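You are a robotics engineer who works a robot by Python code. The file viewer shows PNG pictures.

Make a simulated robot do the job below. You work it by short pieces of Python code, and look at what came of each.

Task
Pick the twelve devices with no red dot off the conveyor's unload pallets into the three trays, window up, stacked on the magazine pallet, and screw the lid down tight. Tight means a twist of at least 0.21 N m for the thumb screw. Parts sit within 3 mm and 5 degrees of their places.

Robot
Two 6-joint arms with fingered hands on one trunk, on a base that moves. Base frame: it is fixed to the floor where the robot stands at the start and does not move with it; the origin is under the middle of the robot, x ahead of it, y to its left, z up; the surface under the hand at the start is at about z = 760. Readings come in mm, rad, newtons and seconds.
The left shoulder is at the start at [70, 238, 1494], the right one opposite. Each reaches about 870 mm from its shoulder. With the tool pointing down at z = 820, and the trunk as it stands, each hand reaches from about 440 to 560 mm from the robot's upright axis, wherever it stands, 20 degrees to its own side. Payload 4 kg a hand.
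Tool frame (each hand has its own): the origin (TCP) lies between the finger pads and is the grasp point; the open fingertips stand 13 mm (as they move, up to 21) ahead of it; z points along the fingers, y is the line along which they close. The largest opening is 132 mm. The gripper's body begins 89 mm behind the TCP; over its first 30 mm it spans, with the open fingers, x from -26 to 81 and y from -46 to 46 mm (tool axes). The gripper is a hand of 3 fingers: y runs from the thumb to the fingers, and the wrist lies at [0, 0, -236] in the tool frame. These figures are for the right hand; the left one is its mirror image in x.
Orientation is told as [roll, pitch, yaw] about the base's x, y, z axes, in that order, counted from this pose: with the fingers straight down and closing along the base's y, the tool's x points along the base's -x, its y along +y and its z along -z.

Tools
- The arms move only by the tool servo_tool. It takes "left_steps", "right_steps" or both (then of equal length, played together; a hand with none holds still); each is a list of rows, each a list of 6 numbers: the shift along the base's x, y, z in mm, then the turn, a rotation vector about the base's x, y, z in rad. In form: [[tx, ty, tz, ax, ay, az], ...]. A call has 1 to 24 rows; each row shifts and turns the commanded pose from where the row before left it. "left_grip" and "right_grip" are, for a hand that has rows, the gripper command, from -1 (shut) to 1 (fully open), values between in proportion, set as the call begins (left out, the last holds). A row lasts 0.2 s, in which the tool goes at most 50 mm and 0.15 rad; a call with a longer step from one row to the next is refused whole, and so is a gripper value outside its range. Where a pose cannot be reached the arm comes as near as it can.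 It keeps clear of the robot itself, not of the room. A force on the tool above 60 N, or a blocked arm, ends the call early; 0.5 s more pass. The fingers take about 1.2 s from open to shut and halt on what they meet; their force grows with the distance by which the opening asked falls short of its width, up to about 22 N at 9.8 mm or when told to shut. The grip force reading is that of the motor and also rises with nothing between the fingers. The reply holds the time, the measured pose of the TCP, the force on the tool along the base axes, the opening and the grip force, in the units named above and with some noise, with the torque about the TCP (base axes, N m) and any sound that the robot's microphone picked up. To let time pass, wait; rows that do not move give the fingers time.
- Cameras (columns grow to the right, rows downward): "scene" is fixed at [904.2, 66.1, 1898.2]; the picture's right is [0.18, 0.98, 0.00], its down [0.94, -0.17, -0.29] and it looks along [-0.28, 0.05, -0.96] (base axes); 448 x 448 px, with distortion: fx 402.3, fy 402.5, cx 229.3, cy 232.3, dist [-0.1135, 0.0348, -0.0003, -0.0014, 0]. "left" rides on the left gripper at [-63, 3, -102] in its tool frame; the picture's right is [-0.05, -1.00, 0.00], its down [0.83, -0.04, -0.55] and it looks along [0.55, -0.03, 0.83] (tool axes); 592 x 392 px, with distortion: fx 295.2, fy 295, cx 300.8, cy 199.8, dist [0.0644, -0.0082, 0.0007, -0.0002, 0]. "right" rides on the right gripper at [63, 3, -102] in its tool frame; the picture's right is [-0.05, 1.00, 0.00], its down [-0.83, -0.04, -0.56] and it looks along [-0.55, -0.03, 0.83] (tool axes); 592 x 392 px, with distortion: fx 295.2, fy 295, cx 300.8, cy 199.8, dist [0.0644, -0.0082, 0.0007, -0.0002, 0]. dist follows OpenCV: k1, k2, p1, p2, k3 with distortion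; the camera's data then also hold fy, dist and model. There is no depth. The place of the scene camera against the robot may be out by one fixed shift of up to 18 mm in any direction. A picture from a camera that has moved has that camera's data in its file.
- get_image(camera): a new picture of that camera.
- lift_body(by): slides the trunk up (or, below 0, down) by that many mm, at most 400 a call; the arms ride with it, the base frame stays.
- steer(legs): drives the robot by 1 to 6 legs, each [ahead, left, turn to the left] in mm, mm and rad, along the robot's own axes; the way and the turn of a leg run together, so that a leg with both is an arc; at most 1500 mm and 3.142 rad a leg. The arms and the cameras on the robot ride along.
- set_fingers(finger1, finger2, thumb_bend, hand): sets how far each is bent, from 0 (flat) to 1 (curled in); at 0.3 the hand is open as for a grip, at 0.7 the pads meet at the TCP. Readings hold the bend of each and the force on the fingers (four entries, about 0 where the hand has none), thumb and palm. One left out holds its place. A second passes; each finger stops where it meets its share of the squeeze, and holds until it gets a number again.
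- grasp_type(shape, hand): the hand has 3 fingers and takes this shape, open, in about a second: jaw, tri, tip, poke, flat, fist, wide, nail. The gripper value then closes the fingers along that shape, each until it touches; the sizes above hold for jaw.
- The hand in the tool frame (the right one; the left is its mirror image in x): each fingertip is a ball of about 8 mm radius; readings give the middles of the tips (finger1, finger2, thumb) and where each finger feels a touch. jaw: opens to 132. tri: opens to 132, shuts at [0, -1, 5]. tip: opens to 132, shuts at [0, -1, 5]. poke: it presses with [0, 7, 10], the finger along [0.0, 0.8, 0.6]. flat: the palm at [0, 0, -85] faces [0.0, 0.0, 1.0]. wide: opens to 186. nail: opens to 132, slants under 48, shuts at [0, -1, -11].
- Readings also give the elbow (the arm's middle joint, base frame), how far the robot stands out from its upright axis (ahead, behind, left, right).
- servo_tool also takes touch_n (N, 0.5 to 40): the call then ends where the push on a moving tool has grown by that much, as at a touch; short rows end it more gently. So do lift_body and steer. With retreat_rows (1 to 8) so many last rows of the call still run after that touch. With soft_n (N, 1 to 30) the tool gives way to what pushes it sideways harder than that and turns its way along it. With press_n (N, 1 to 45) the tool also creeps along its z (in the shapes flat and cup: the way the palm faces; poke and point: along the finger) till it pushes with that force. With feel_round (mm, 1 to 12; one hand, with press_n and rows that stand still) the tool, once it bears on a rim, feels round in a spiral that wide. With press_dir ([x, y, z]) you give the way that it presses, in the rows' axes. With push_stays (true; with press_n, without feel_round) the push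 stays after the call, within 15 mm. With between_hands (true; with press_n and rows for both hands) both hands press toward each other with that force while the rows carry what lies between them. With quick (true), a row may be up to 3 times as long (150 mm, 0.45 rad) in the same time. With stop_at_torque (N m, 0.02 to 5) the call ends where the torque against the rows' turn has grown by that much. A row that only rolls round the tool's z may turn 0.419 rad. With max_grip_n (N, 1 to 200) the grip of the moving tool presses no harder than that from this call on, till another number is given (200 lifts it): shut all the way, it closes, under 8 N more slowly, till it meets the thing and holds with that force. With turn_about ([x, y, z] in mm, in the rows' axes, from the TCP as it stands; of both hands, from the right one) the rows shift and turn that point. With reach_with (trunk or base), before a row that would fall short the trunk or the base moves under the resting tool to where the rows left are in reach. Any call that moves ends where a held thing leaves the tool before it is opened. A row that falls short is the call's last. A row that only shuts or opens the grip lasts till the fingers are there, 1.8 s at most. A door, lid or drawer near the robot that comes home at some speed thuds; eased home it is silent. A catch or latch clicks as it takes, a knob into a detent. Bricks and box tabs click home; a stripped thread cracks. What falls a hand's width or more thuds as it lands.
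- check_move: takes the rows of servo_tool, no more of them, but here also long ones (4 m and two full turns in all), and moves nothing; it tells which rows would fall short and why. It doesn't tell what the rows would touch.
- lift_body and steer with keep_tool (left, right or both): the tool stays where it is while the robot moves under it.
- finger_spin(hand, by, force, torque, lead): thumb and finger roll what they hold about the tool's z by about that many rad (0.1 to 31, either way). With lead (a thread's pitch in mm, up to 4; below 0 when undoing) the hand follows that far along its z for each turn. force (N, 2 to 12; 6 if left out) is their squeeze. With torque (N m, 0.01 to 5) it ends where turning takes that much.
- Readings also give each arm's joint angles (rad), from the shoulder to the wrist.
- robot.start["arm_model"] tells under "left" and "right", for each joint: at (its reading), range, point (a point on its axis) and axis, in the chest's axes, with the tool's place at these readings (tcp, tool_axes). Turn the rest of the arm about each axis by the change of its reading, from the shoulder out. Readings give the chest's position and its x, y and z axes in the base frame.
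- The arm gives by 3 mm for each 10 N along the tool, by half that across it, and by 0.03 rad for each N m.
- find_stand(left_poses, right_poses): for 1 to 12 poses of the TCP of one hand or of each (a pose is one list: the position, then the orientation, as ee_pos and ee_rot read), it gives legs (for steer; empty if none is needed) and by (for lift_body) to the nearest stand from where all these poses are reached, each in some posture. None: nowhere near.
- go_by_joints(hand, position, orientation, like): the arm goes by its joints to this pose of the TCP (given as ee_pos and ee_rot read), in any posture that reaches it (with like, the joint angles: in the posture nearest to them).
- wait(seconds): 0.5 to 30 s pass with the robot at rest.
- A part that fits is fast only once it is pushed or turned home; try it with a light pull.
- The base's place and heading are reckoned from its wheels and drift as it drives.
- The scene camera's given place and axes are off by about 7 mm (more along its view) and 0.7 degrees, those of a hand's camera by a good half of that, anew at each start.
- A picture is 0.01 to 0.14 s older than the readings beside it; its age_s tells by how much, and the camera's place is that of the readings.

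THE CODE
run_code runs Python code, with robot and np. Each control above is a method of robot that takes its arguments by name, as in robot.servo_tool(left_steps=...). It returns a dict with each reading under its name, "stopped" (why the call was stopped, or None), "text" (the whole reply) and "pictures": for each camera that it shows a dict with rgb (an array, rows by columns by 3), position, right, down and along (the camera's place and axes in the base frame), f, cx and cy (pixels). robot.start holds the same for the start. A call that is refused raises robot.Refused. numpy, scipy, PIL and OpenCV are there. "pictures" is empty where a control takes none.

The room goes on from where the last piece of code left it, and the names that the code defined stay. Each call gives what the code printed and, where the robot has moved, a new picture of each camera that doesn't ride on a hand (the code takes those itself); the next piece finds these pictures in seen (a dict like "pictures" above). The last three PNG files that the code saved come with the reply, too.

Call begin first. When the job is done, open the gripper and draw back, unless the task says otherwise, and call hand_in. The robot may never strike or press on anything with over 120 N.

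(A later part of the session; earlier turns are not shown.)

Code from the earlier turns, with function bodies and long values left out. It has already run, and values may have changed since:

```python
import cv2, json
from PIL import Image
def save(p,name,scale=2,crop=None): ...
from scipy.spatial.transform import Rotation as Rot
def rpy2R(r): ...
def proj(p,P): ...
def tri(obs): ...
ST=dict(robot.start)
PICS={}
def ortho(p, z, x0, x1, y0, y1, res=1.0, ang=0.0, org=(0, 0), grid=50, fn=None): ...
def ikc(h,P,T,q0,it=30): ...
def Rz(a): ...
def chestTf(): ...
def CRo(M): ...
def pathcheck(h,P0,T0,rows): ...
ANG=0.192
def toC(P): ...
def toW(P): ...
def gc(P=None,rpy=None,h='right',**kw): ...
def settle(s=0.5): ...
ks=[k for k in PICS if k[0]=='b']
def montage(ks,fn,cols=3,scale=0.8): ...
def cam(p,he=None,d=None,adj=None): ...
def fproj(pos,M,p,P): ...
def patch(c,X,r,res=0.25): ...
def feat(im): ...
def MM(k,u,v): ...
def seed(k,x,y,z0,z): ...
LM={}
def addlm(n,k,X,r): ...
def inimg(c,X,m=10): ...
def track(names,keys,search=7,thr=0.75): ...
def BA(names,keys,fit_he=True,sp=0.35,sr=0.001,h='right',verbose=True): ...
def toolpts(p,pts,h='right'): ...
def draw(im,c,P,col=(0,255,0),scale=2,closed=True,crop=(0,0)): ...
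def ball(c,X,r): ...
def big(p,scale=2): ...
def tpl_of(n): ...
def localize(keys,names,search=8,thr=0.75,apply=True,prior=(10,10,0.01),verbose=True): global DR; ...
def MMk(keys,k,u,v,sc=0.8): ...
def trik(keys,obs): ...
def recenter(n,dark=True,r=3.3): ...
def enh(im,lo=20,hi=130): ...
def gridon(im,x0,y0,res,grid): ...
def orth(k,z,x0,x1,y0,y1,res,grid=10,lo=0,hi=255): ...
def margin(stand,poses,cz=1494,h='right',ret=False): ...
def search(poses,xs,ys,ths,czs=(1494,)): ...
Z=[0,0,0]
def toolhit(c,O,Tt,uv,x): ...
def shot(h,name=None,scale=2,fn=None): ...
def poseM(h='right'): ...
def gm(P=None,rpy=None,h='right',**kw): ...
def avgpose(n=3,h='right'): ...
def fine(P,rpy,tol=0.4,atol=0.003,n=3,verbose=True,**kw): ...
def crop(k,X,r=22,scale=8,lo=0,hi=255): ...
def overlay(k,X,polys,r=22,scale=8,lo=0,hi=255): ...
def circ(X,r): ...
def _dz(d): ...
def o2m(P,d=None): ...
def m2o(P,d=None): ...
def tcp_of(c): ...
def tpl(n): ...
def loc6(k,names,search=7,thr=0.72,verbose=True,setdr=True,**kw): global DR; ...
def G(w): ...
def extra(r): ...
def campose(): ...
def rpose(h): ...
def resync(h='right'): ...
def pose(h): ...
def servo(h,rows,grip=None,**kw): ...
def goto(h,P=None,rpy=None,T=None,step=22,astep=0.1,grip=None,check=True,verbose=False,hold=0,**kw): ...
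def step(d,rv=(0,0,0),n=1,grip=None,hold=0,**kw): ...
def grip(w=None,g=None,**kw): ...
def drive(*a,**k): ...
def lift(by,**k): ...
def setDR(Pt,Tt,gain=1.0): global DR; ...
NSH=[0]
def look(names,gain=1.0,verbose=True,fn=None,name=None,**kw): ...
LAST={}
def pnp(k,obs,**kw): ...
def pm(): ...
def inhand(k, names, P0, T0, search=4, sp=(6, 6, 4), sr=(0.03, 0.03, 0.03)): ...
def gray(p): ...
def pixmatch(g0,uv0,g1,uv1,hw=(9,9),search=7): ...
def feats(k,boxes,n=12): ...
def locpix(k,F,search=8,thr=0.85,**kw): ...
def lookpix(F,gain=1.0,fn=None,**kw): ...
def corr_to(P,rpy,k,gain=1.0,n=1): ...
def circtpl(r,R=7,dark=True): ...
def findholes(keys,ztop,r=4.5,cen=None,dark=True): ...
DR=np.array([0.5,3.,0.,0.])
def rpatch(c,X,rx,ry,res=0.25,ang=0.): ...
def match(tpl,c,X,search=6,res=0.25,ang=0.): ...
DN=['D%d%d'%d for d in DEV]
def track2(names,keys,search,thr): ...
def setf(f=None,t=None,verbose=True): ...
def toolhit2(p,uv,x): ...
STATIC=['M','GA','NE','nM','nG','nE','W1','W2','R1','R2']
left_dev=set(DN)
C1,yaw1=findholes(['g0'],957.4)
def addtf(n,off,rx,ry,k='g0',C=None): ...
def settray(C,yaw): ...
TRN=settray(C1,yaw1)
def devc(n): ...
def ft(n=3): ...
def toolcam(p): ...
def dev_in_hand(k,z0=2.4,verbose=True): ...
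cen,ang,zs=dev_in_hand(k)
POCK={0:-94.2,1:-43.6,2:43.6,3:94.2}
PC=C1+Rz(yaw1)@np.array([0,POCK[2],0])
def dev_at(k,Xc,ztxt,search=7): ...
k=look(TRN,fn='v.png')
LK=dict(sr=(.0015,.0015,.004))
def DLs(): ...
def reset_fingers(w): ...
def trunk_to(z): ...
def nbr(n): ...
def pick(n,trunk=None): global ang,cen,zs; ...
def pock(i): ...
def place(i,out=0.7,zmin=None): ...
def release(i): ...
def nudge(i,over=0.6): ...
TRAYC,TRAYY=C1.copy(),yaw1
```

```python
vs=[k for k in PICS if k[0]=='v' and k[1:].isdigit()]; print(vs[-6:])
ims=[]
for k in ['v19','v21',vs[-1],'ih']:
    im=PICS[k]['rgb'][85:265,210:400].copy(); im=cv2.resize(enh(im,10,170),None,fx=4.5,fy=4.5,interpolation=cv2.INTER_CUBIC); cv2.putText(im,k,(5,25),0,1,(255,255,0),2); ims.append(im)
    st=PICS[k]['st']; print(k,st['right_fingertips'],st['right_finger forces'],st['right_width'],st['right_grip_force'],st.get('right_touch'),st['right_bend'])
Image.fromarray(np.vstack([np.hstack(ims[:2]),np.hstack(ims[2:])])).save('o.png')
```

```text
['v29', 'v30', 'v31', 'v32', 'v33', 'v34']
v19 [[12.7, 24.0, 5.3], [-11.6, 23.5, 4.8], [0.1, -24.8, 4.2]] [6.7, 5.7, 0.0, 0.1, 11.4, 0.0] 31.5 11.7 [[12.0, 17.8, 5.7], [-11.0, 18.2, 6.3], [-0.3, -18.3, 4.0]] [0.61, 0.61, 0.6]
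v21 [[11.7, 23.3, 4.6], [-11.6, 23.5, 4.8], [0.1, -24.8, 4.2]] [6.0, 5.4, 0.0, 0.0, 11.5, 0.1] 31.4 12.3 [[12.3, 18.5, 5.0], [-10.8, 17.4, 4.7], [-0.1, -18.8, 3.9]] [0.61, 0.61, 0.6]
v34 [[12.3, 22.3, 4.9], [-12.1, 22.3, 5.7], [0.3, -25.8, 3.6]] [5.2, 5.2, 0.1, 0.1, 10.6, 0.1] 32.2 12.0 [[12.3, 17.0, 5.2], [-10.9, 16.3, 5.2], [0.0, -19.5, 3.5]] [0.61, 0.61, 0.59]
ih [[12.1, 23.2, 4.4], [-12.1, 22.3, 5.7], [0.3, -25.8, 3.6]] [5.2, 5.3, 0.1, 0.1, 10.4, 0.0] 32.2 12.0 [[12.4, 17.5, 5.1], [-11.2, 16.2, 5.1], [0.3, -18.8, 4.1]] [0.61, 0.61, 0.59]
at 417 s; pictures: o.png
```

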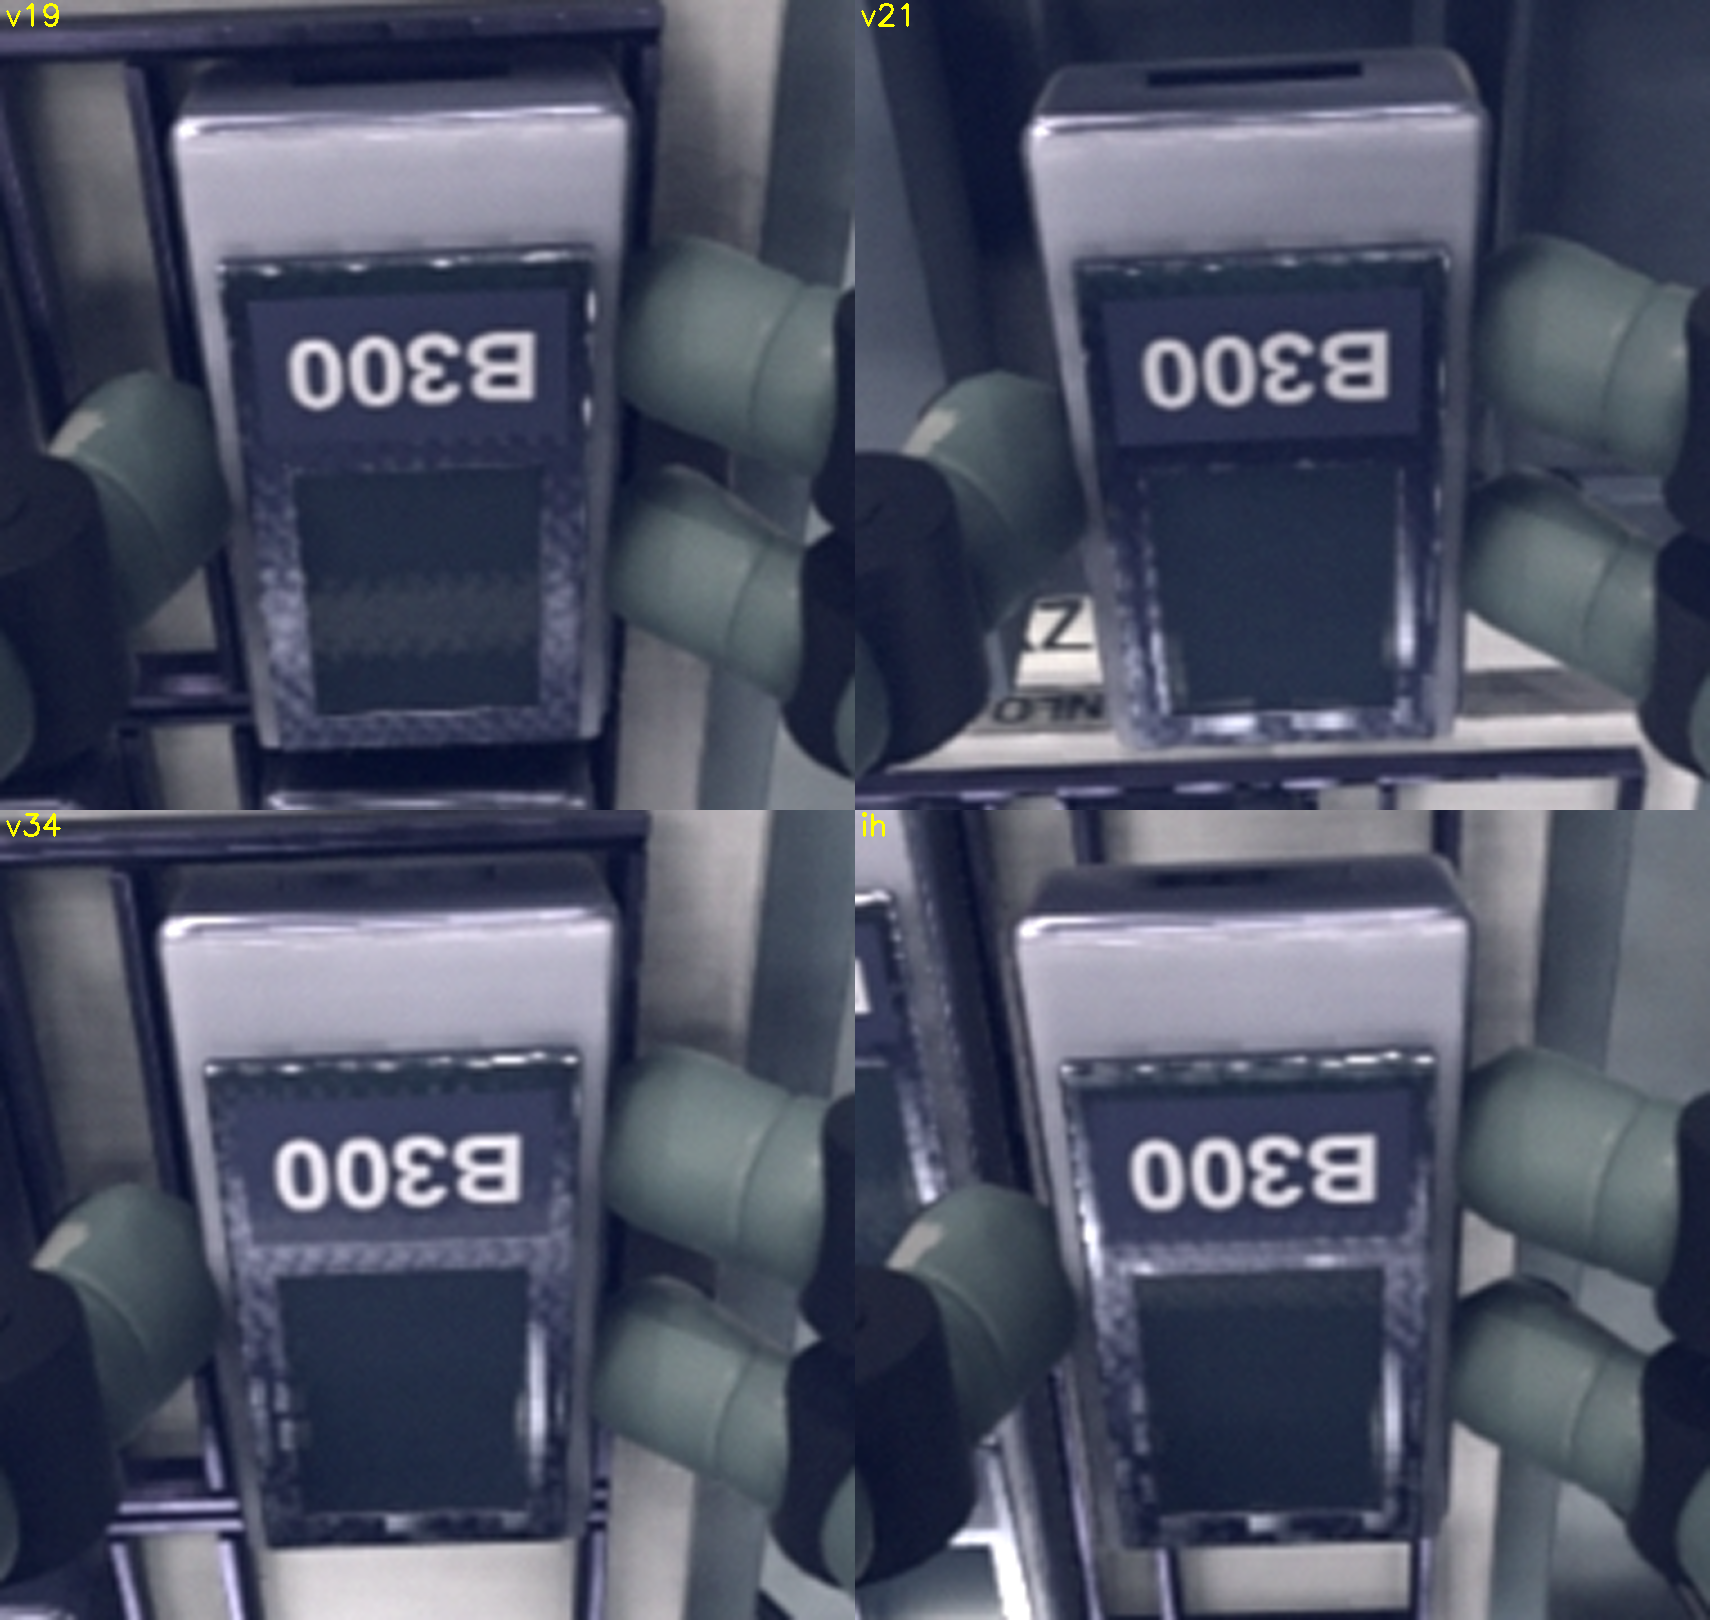

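```python
grip(g=1,max_grip_n=200); settle(1)
V=[([830,-20,990],[0,0,0]),([850,-15,970],[0,0,0]),([810,10,975],[0,0,-0.7]),([830,0,975],[0,0,-1.4]),([840,-40,985],[0,0,0.9])]
kx=[]
for i,(P,rp) in enumerate(V):
    try:
        gm(P,rp); kx.append(look(DLs(),name='y%d'%i,search=8,**LK))
    except RuntimeError as e: print(i,e)
montage(kx,'m.png',cols=2,scale=1.5)
```

```text
y0 seen TCP [831.49 -19.33 990.91] [-0.     -0.0041  0.0055] off [1.49 0.67 0.91] n 4/4 med 0.23 DR [1.24  0.464 0.003 0.581]
y1 seen TCP [851.19 -15.26 968.95] [-0.0008 -0.0026  0.0018] off [ 1.19 -0.26 -1.05] n 2/3 med 0.52 DR [ 2.407 -0.258  0.005 -0.467]
y2 seen TCP [808.88   9.13 975.34] [-0.0062 -0.004  -0.7055] off [-1.12 -0.87  0.34] n 8/10 med 0.18 DR [ 1.236e+00  2.000e-02 -1.000e-03 -1.270e-01]
y3 seen TCP [829.53   1.79 975.34] [-0.0059 -0.0038 -1.3933] off [-0.47  1.79  0.34] n 8/10 med 0.18 DR [0.773 0.29  0.006 0.21 ]
y4 seen TCP [842.43 -41.1  986.54] [-1.300e-03 -7.000e-04  8.901e-01] off [ 2.43 -1.1   1.54] n 3/4 med 0.1 DR [ 3.617  1.556 -0.004  1.746]
at 432 s; pictures: scene, m.png
```

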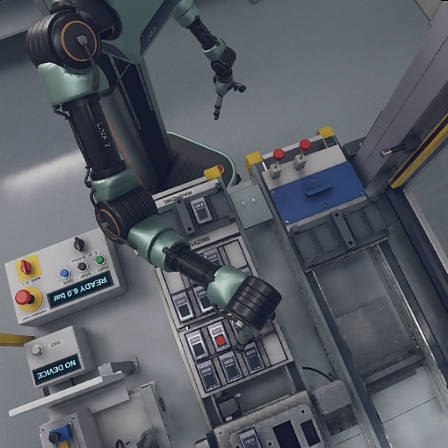

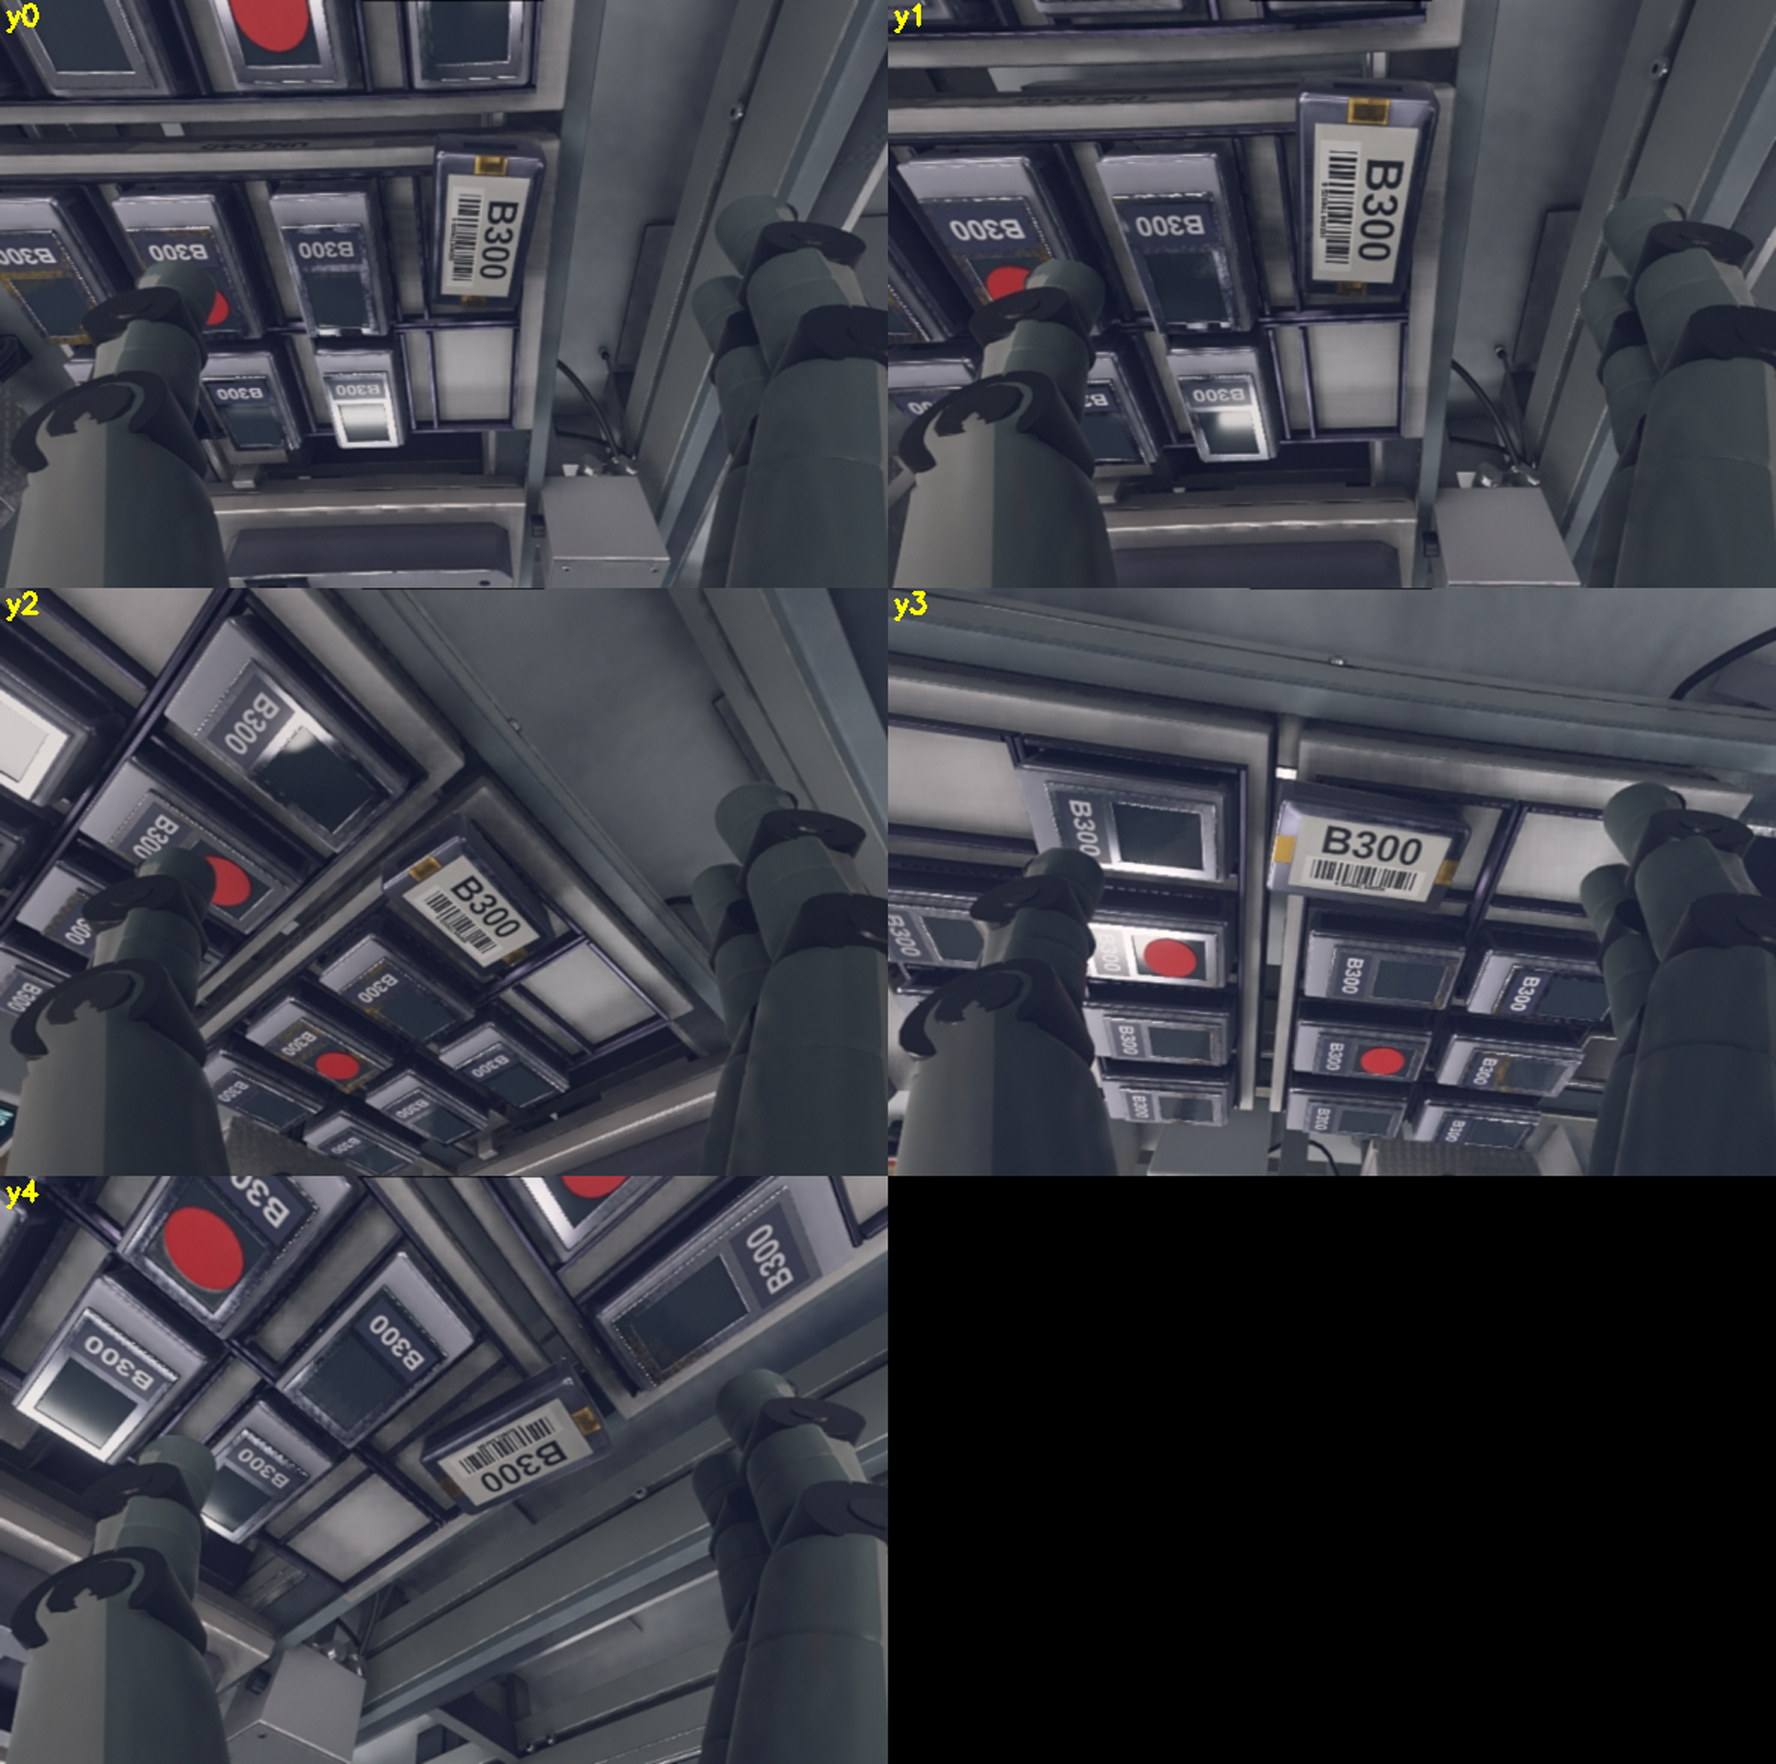

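```python
for k in ks: loc6(k,sorted(set(DN))+STATIC+['H1','H2'],setdr=False,verbose=False)
ims=[]
for k,n in [('h4','D22'),('y3','D22'),('y2','D22'),('y4','D22'),('b5','D02'),('b1','D02')]:
    X=devc(n); c=cam(k); z=X[2]-3.5; im=ortho(c,z,-48,48,-30,30,0.12,org=X[:2],grid=0); im=gridon(enh(im,5,130),-48,-30,0.12,5)
    sl=(X-c['position'])[:2]/(c['position'][2]-z); cv2.putText(im,'%s slope %.2f %.2f'%(k,*sl),(60,790),0,.7,(255,255,0),2); ims.append(im)
Image.fromarray(np.vstack([np.hstack(ims[:3]),np.hstack(ims[3:])])).save('o.png')
ims=[]
for k in ['h2','y0','y2','y3']:
    X=np.array([927.5,-12.7,926]); c=cam(k); im=ortho(c,X[2],-48,48,-36,30,0.15,org=X[:2],grid=0); im=gridon(enh(im,5,130),-48,-36,0.15,5)
    sl=(X-c['position'])[:2]/(c['position'][2]-X[2]); cv2.putText(im,'%s slope %.2f %.2f'%(k,*sl),(60,630),0,.7,(255,255,0),2); ims.append(im)
Image.fromarray(np.hstack(ims)).save('o2.png')
```

```text
at 432 s; pictures: o.png, o2.png
```

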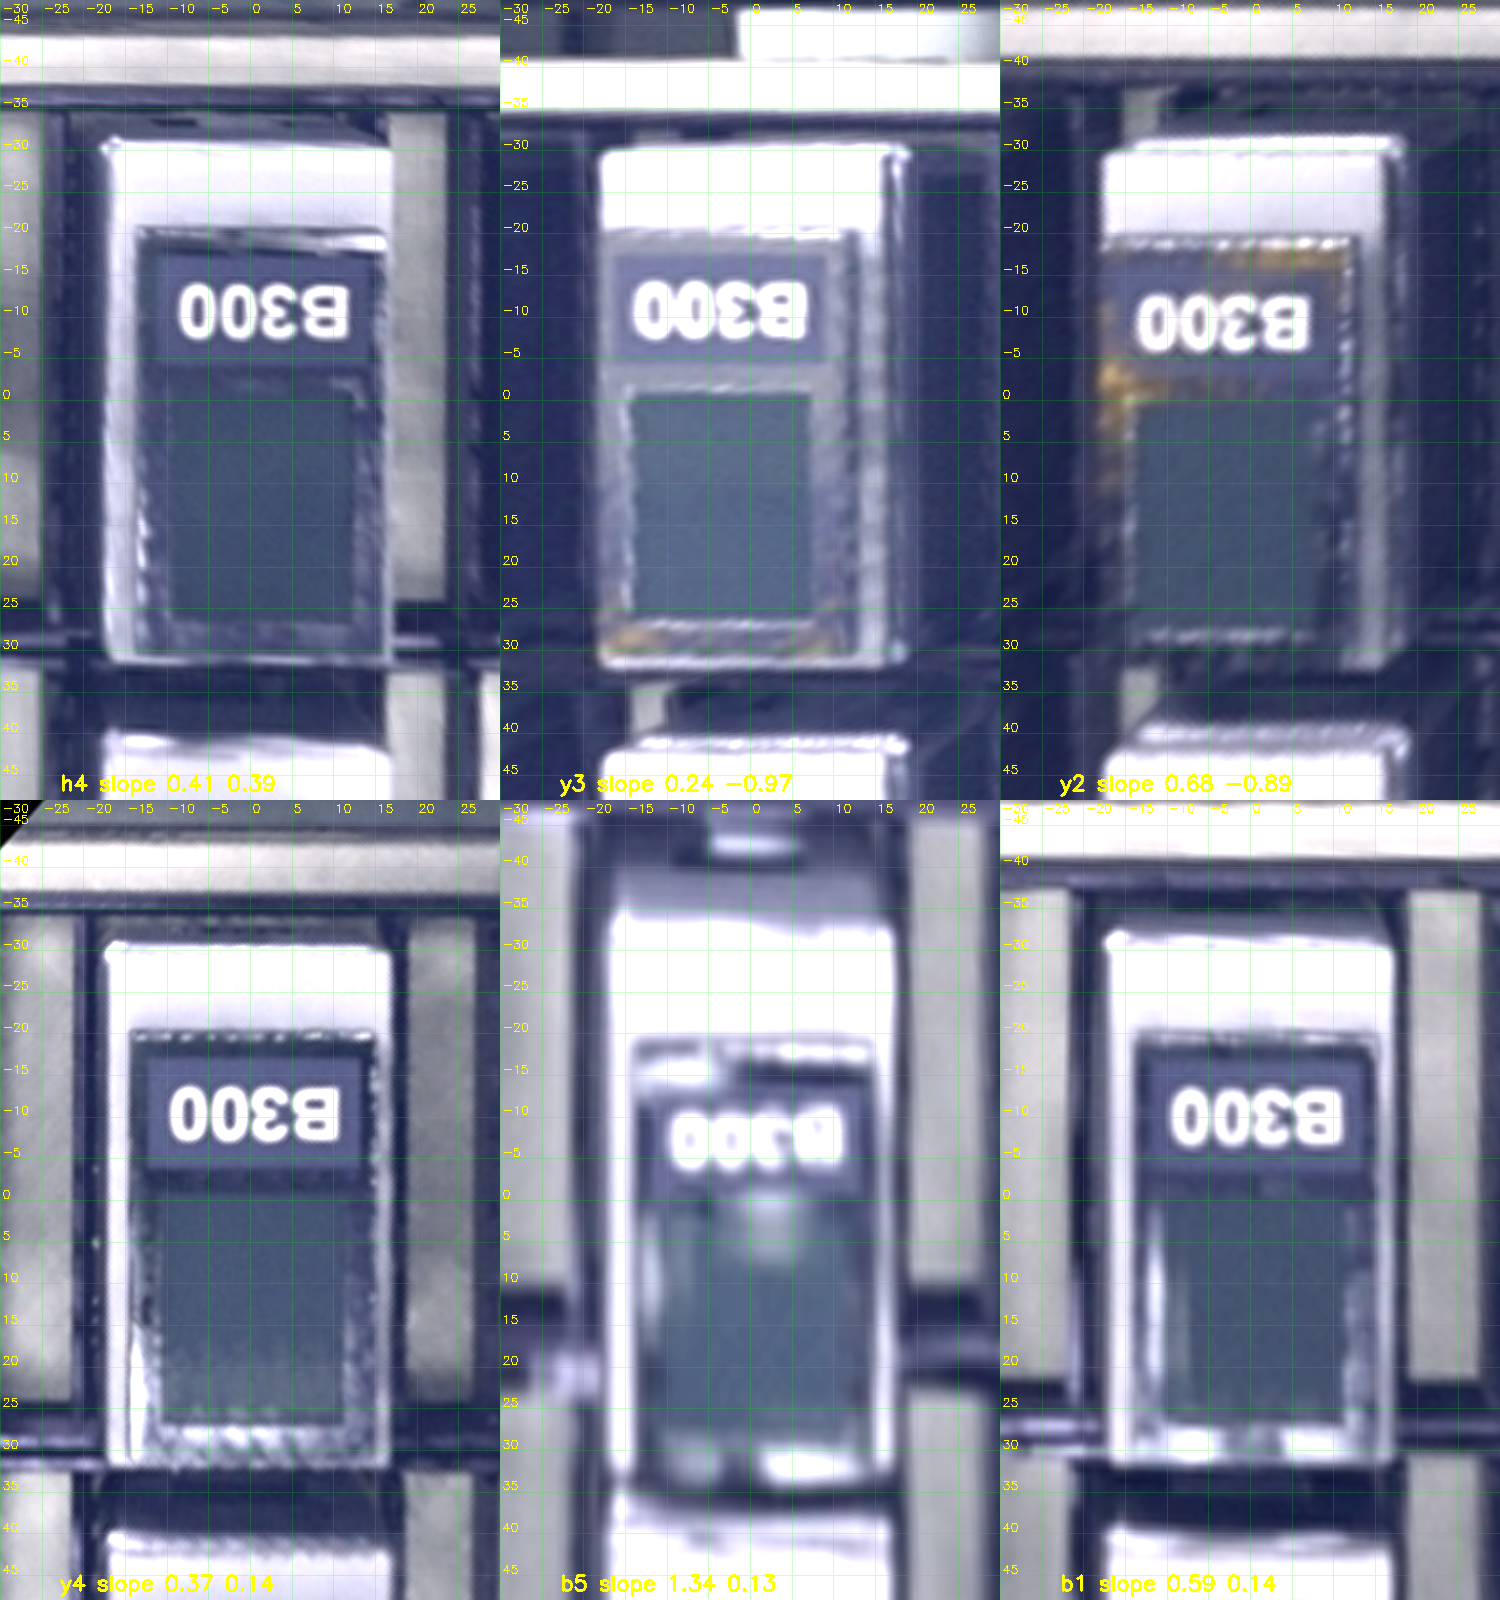

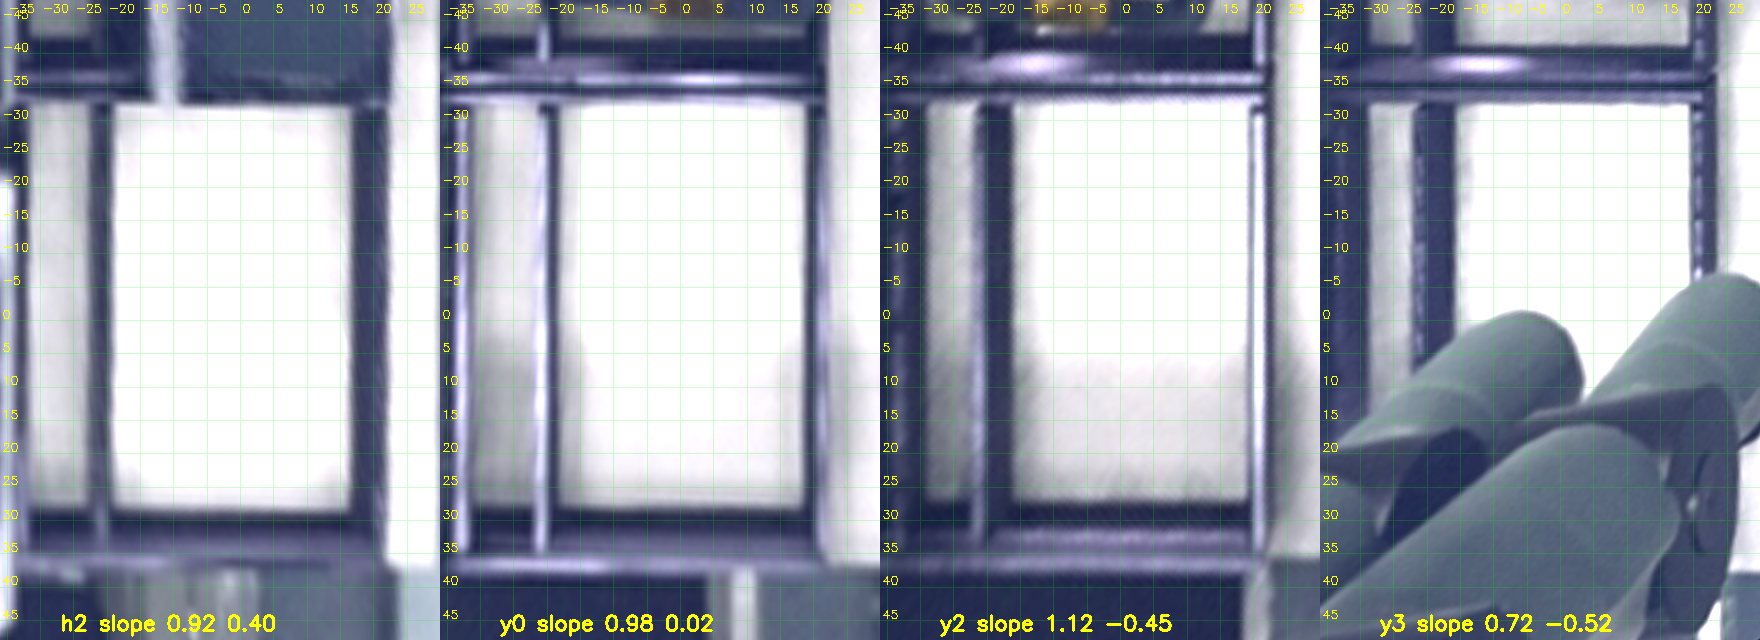

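```python
gm([800,-60,990],Z); grip(10); settle(1)
X=devc('D22'); gm([X[0]+6,X[1],975],Z); look(DLs(),**LK); tips=ft(3); print(tips.tolist())
gm([X[0]+6,X[1],960],Z,step=5); look(DLs(),gain=.5,**LK)
for j in range(2):
    r=step([0,0,-10],n=12,touch_n=2); settle(1); k=look(DLs(),gain=0,**LK); print(ST['right_mean force'],ST['right_finger forces'],ST.get('right_touch'),ST['right_fingertips'],'TCP above label',PICS[k]['tcp'][0][2]-X[2])
    step([0,0,4],n=2)
step([0,0,25],n=3); grip(g=1)
```

```text
v40 seen TCP [861.1  -65.47 973.68] [-0.0017 -0.0034  0.0082] off [ 0.17  0.7  -1.32] n 4/5 med 0.44 DR [3.234 0.139 0.004 0.423]
[[12.3, 12.9, 5.3], [-11.9, 11.6, 5.2], [0.4, -13.8, 3.7]]
v41 seen TCP [858.98 -67.18 959.86] [-0.0032 -0.0004  0.0015] off [-1.96 -1.01 -0.14] n 3/4 med 0.39 DR [ 2.207 -0.553  0.005  0.354]
  >> stopped in row 8 (right hand): the force on the tool changed by as much as was asked; the commanded pose now lies on the row's line, as far along as the tool got
v42 seen TCP [858.55 -68.09 956.84] [-0.0032 -0.0021  0.0008] off [-2.4   0.99 -0.14] n 3/3 med 0.19 DR [ 2.207 -0.553  0.005  0.354]
[-0.17, -0.51, 0.93] [1.2, 0.0, 0.0, 0.0, 0.1, 0.0] [[11.5, 11.2, 13.7], None, None] [[12.3, 12.9, 5.3], [-11.5, 12.9, 4.8], [0.4, -13.8, 3.7]] TCP above label 15.287103976725007
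  >> stopped in row 8 (right hand): the force on the tool changed by as much as was asked; the commanded pose now lies on the row's line, as far along as the tool got
v43 seen TCP [858.81 -67.11 956.92] [-0.0033 -0.0022  0.0007] off [-1.83  0.67 -0.46] n 3/4 med 0.37 DR [ 2.207 -0.553  0.005  0.354]
[0.08, 0.11, 0.71] [0.7, 0.0, 0.0, 0.1, 0.0, 0.0] [[12.9, 12.4, 13.7], None, None] [[12.2, 12.9, 5.2], [-11.5, 12.9, 4.8], [0.4, -13.8, 3.7]] TCP above label 15.362269264888255
at 455 s; pictures: scene
```

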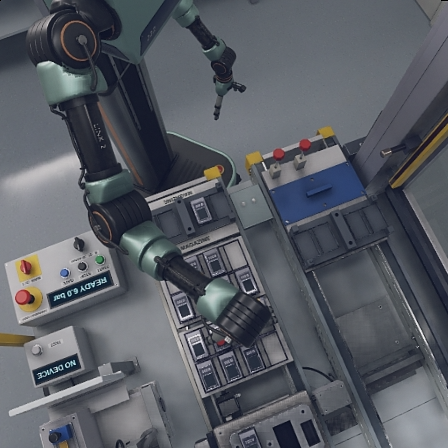

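```python
def trim(keys,obs,sc=1.5,cols=2):
    X,e=tri([(cam(k),(u/sc-592*(keys.index(k)%cols),v/sc-392*(keys.index(k)//cols))) for k,u,v in obs]); return X,np.abs(e).max()
cs=[]
for obs in [[('y0',448,175),('y1',1316,124),('y2',406,899),('y3',1299,890),('y4',555,1397)],[('y0',531,178),('y1',1420,127),('y2',463,854),('y3',1307,816),('y4',598,1461)],
            [('y0',437,293),('y1',1312,280),('y2',489,970),('y3',1430,904),('y4',440,1459)],[('y0',508,296),('y1',1397,283),('y2',540,930),('y3',1454,838),('y4',474,1511)]]:
    X,e=trim(kx,obs); print(np.round(X,1),e); cs.append(X)
cs=np.array(cs); FC=cs.mean(0); ux=cs[2]+cs[3]-cs[0]-cs[1]; uy=cs[1]+cs[3]-cs[0]-cs[2]; Fm=CRo(np.stack([ux/np.linalg.norm(ux),uy/np.linalg.norm(uy),np.cross(ux,uy)/np.linalg.norm(np.cross(ux,uy))],1))
print('label centre',FC,'rpy',Rot.from_matrix(Fm).as_euler('xyz'))
def Hpose(slope,az=0):
    z=np.array([np.cos(slope),0,-np.sin(slope)]); x=np.array([np.sin(slope),0,np.cos(slope)]); return Rz(az)@np.stack([x,np.cross(z,x),z],1)
def ikM(P,T,q0,cz=None,h='right'):
    c,A=chestTf()
    if cz: c[2]=cz
    q,n,pts=ikc(h,A.T@(toW(m2o(P))-c),A.T@Rz(ANG-DR[2])@T,q0,60); return np.round(q,2),round(n,1),np.round(toC(pts@A.T+c)[[2,4]])
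for cz in [1494,1353]:
  for P in [[927,-12,959],[855,-12,959],[927,-66,959]]:
    print(cz,P,*ikM(np.array(P,float),Hpose(0.12),[0,0.6,0,1.5,1.5,-0.6,1.5],cz))
    print('   vert',ikM(np.array(P,float)+[0,0,25],rpy2R([0,0,-1.57]),[0.5,0.6,0,1,0.5,-1.6,0.5],cz)[:2],ikM(np.array(P,float)+[0,0,25],rpy2R([0,0,1.57]),[0.5,0.6,0,1,0.5,-1.6,-2.5],cz)[:2])
```

```text
[816.4 -20.  948.7] 4.9
[817.4   6.9 950.7] 4.3
[864.5 -25.  942.5] 3.1
[867.1   2.1 941.7] 3.2
label centre [841.33048225  -8.97911126 945.91323069] rpy [ 0.0186783   0.15324573 -0.08117485]
1494 [927, -12, 959] [ 0.44  0.19  0.    0.41 -2.09 -0.73  3.  ] 331.6 [[ 491. -121. 1222.]
 [ 686.  -15.  997.]]
   vert (array([ 1.09,  0.4 ,  0.  ,  0.03,  0.2 , -1.17,  0.26]), np.float64(56.4)) (array([ 1.09,  0.4 ,  0.  ,  0.03,  0.2 , -1.17, -2.88]), np.float64(56.4))
1494 [855, -12, 959] [ 0.16  0.12  0.    0.83 -1.91 -0.75  3.  ] 257.0 [[ 417. -161. 1185.]
 [ 618.  -12.  990.]]
   vert (array([ 0.67,  0.41,  0.  ,  0.75,  0.31, -1.46,  0.46]), np.float64(0.0)) (array([ 0.67,  0.41,  0.  ,  0.75,  0.32, -1.46, -2.68]), np.float64(0.0))
1494 [927, -66, 959] [ 0.3   0.26  0.    0.59 -2.01 -0.68  3.  ] 323.8 [[ 476. -167. 1207.]
 [ 688.  -67.  994.]]
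   vert (array([ 1.06,  0.47,  0.  ,  0.03,  0.25, -1.17,  0.18]), np.float64(45.8)) (array([ 1.06,  0.47,  0.  ,  0.03,  0.25, -1.17, -2.96]), np.float64(45.8))
1353 [927, -12, 959] [ 0.14  0.27  0.    1.31 -1.25 -0.68  3.  ] 51.2 [[ 444. -200. 1051.]
 [ 690.  -12.  987.]]
   vert (array([ 1.07,  0.46,  0.  ,  0.48,  0.21, -1.59,  0.34]), np.float64(0.0)) (array([ 1.07,  0.46,  0.  ,  0.48,  0.21, -1.59, -2.8 ]), np.float64(0.0))
1353 [855, -12, 959] [-0.04  0.18  0.    1.55 -1.28 -0.75  3.  ] 31.8 [[ 384. -219. 1037.]
 [ 618.  -11.  987.]]
   vert (array([ 0.68,  0.5 ,  0.  ,  1.16,  0.4 , -1.87,  0.55]), np.float64(0.0)) (array([ 0.68,  0.5 ,  0.  ,  1.16,  0.4 , -1.87, -2.59]), np.float64(0.0))
1353 [927, -66, 959] [ 0.03  0.39  0.    1.39 -1.16 -0.68  3.  ] 62.3 [[ 443. -251. 1057.]
 [ 690.  -66.  987.]]
   vert (array([ 0.92,  0.57,  0.  ,  0.69,  0.33, -1.68,  0.32]), np.float64(0.0)) (array([ 0.92,  0.57,  0.  ,  0.69,  0.33, -1.68, -2.82]), np.float64(0.0))
at 455 s; pictures: none, as the robot has not moved
```

```python
def smooth(P,rpy=None,v=12):
    # eased straight move
    P0,T0=pose('right'); P1=toW(m2o(P)); T1=T0 if rpy is None else Rz(ANG-DR[2])@(rpy2R(rpy) if len(np.shape(rpy))==1 else rpy)
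    d=P1-P0; rv=Rot.from_matrix(T1@T0.T).as_rotvec(); n=int(np.ceil(max(np.linalg.norm(d)/v,np.linalg.norm(rv)/0.08)))+3
    parts=int(np.ceil(n/24)); n=int(np.ceil(n/parts))+(2 if parts>1 else 0); n=min(n,24)
    w=np.minimum(1,np.minimum(np.arange(1,n+1),np.arange(n,0,-1))/3.); w=w/w.sum()/parts
    rows=[np.r_[d*x,rv*x] for x in w]; e,q=pathcheck('right',P0,T0,rows*parts)
    if e>3: raise RuntimeError('path unreachable %.1f %s'%(e,np.round(q,2)))
    for j in range(parts):
        r=servo('right',rows)
        if r['short']: return goto('right',P1,T=T1,step=6)
        if r['stopped']: raise RuntimeError(r['stopped'])
    return r
GF=18
def pick(n,back=True):
    global cen,ang,zs
    tb,fb=nbr(n); assert not(tb and fb)
    X=devc(n); dy=0.5 if tb else (-1.5 if fb else -0.5); w=37 if (tb or fb) else 40
    far_=X[0]>800; z=poseM()[0][2]
    if z<990: step([0,0,992-z],n=2); z=992
    if poseM()[0][0]<650: gm([660,np.clip(poseM()[0][1],-150,-40),z],Z,step=15)
    if far_ and ST['chest position'][2]>1400: gm([780,-92,995],Z); trunk_to(1353)
    gm([X[0],X[1],985],Z); reset_fingers(w); k=look(DLs(),search=9,verbose=False,**LK)
    gm([X[0],X[1]+dy,962],Z,step=12); k=look(DLs(),gain=.7,verbose=False,**LK)
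    d=dev_at(k,X,LM[n]['X'][2],4); print(n,'nbrs',tb,fb,'seen',d,'w',ST['right_width'],LAST['n']); assert d and d['ncc']>0.8 and abs(d['yaw'])<0.05
    X=X+np.r_[d['off'],0]; zg=LM[n]['X'][2]-2.7; rp=[0,0,d['yaw']*.5]
    gm([X[0],X[1]+dy,zg+11],rp,step=6); k=look(DLs(),gain=.5,verbose=False,**LK)
    r=gm([X[0],X[1]+dy,zg],rp,step=3,touch_n=3.5); k=look(DLs(),gain=.3,verbose=False,**LK); Pt=PICS[k]['tcp'][0]
    print('  down at',np.round(Pt-[X[0],X[1],zg],2),'F',ST['right_mean force'],'ff',ST['right_finger forces'])
    if Pt[2]-zg>0.8:
        step([0,0,zg-Pt[2]],n=2,touch_n=3); k=look(DLs(),gain=.3,verbose=False,**LK); Pt=PICS[k]['tcp'][0]; print('  again',np.round(Pt-[X[0],X[1],zg],2),'F',ST['right_mean force'],'ff',ST['right_finger forces'])
    assert Pt[2]-zg<1.6
    grip(g=-1,max_grip_n=GF); settle(1); print('  grip w',ST['right_width'],'ff',ST['right_finger forces'],ST.get('right_touch'),'F',ST['right_mean force'])
    assert 29<ST['right_width']<34
    k=look(DLs(),gain=0,verbose=False,**LK); zt=LM[n]['X'][2]-PICS[k]['tcp'][0][2]
    step([0,0,4],n=3); settle(2); left_dev.discard(n); shot('right','ih0'); dev_in_hand('ih0',zt)
    p=poseM()[0]; smooth([p[0],p[1],972],v=8); settle(); shot('right','ih')
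    cen,ang,zs=dev_in_hand('ih',zt); zs=(zs+zt)/2; print('  ff',ST['right_finger forces'],ST.get('right_touch'))
    assert 29<ST['right_width']<34 and abs(zs-zt)<1.5
    if far_ and back: smooth([780,-92,972],Z); trunk_to(1494); assert ST['right_width']>29
def place(i,out=0.7,zmin=None):
    global cen,ang,zs
    PC=pock(i); top=TRAYC[2]; sg=1 if i>=2 else -1; zt=top+31
    smooth([690,np.clip(PC[1],-170,-20),972],Z); smooth([655,np.clip(PC[1],-170,-20),zt],Z)
    smooth([PC[0],PC[1],zt],Z); k=look(TRN,search=8,verbose=False,**LK); cen,ang,z2=dev_in_hand(k,zs); assert abs(z2-zs)<1.2
    zseat=top-1.6-zs; tp=np.array([PC[0]-cen[0],PC[1]-cen[1]+sg*out,0]); rp=[0,0,TRAYY-ang]
    gm(tp+[0,0,zseat+21],rp,step=5); look(TRN,gain=.6,verbose=False,**LK)
    gm(tp+[0,0,zseat+14],rp,step=4); look(TRN,gain=.5,verbose=False,**LK)
    zl=zseat+(zmin if zmin is not None else {0:1.5,1:5,2:8,3:4.5}[i])
    r=gm(tp+[0,0,zl],rp,step=1.5,touch_n=2.2); k=look(TRN,gain=.3,verbose=False,**LK); Pt=PICS[k]['tcp'][0]
    print('  pocket',i,'device off',np.round(Pt[:2]+cen[:2]-PC[:2],2),'above seat',round(Pt[2]-zseat,1),'F',ST['right_mean force'],'ff',ST['right_finger forces'],LAST['n'])
    return k
pick('D32',back=False); save(PICS['ih'],'v.png',2)
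```

```text
D32 nbrs True False seen {'off': [-0.01, -0.0], 'yaw': -0.0, 'dz': -0.0, 'ncc': 0.97} w 36.5 3/3
  down at [ 2.02 -0.13 -1.97] F [0.82, -0.97, 3.09] ff [1.0, 1.0, 0.1, 0.0, 1.4, 0.0]
  grip w 31.8 ff [8.1, 9.1, 0.0, 0.1, 17.9, 0.0] [[11.7, 17.0, 5.5], [-10.8, 16.9, 6.6], [-0.3, -20.1, 3.5]] F [0.32, -1.14, 3.19]
  in hand: centre [-1.92  0.4   5.07] yaw 0.0093 z by scale 2.9 ncc 0.968
  in hand: centre [-1.93  0.39  5.07] yaw 0.0081 z by scale 2.8 ncc 0.973
  ff [7.9, 8.6, 0.0, 0.1, 16.4, 0.1] [[12.2, 17.4, 4.4], [-10.9, 17.4, 4.8], [-0.3, -19.1, 4.1]]
at 474 s; pictures: scene, v.png
```

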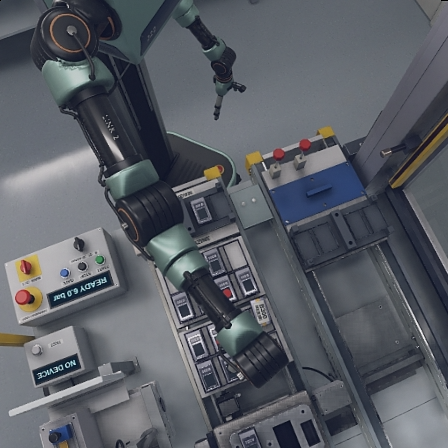

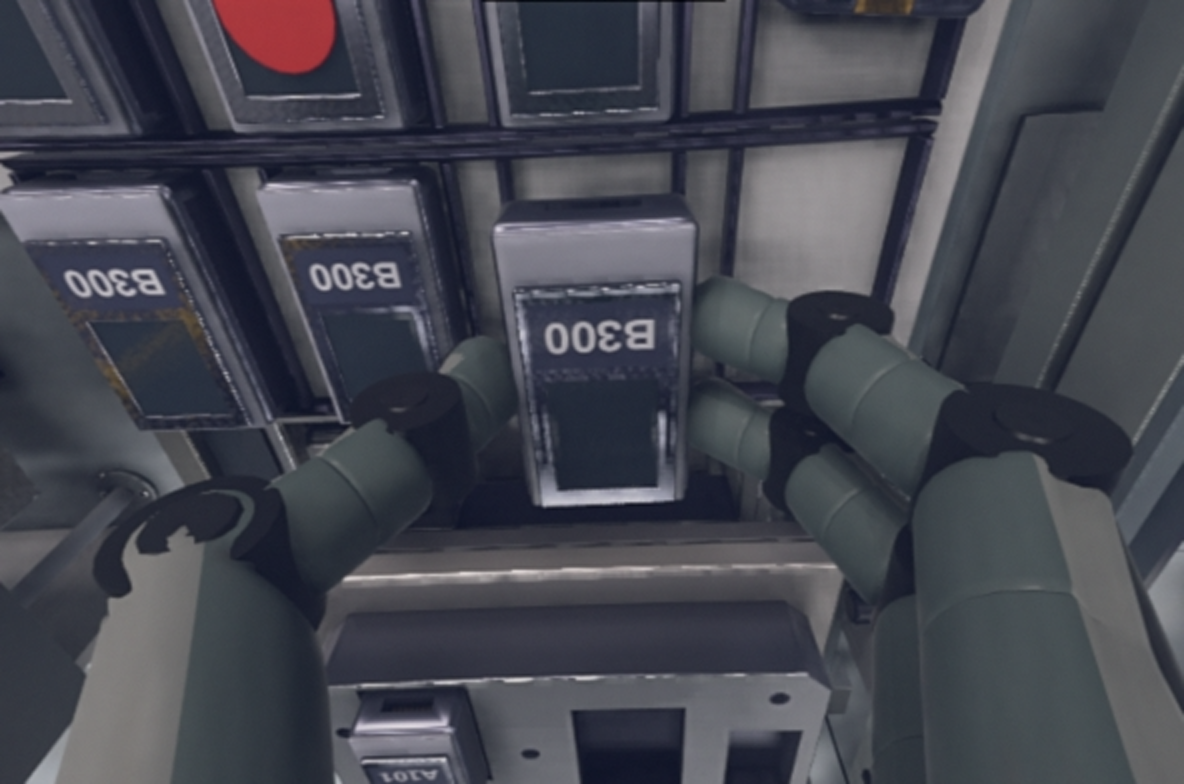

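```python
zs=2.85
smooth([780,-92,972],Z); print(ST['right_width'],ST['right_finger forces']); trunk_to(1494); print(ST['right_width'],ST['right_finger forces'])
k=place(3); save(PICS[k],'v.png',2)
```

```text
31.3 [7.9, 8.5, 0.0, 0.0, 16.4, 0.0]
31.3 [7.9, 8.5, 0.1, 0.0, 16.3, 0.0]
  in hand: centre [-0.62  0.32  2.85] yaw 0.0103 z by scale 2.6 ncc 0.973
Traceback (most recent call last):
  File "code59", line 4, in <module>
    k=place(3); save(PICS[k],'v.png',2)
  File "code58", line 49, in place
    gm(tp+[0,0,zseat+14],rp,step=4); look(TRN,gain=.5,verbose=False,**LK)
                                     ~~~~^^^^^^^^^^^^^^^^^^^^^^^^^^^^^^^^
  File "code28", line 54, in look
    Pt,Tt=loc6(k,names,setdr=False,verbose=False,**kw); cur=poseM()[0]; setDR(Pt,Tt,gain)
          ~~~~^^^^^^^^^^^^^^^^^^^^^^^^^^^^^^^^^^^^^^^^
  File "code24", line 37, in loc6
    if len(obs)<2: raise RuntimeError('too few landmarks')
                   ^^^^^^^^^^^^^^^^^^^^^^^^^^^^^^^^^^^^^^^
RuntimeError: too few landmarks
at 492 s; pictures: scene
```

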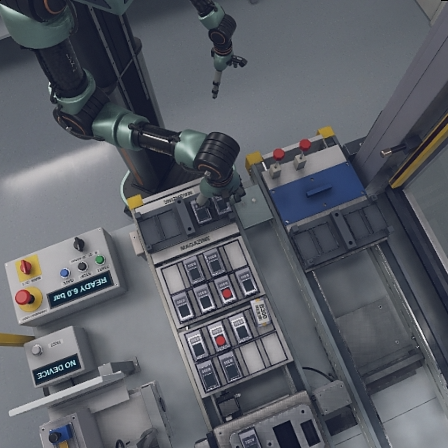

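```python
k='v%d'%NSH[0]; pm(); 
def showlm(k,names,fn='v.png',sc=2.5):
    im=enh(big(PICS[k],sc),10,190); c=cam(k)
    for n in names:
        if inimg(c,LM[n]['X'],0):
            u,v=(proj(c,LM[n]['X'])+.5)*sc; X,s=match(tpl(n),c,LM[n]['X'],6); cv2.drawMarker(im,(int(u),int(v)),(0,255,0),0,12,1); cv2.putText(im,'%s %.2f'%(n,s),(int(u)+6,int(v)-6),0,.5,(255,255,0),1)
    Image.fromarray(im).save(fn)
showlm(k,TRN+STATIC)
for kk in ['v%d'%(NSH[0]-2),'v%d'%(NSH[0]-1)]: print(np.round(PICS[kk]['tcp'][0],2))
print(pock(3),poseM())
```

```text
read [558.2   2.8 966.6] [ 0.     0.002 -0.017] F [0.5, 0.1, -0.5] T [0.02, 0.01, -0.01] w 31.3 g 18.0 ff [8.2, 8.5, 0.0, 0.0, 16.6, 0.0] stop None
[558.08   3.25 992.06]
[559.04   1.69 973.74]
[557.48799816   1.90619335 957.4       ] (array([558.10407028,   2.28257574, 966.95      ]), array([ 0.        ,  0.        , -0.01413197]))
at 492 s; pictures: v.png
```

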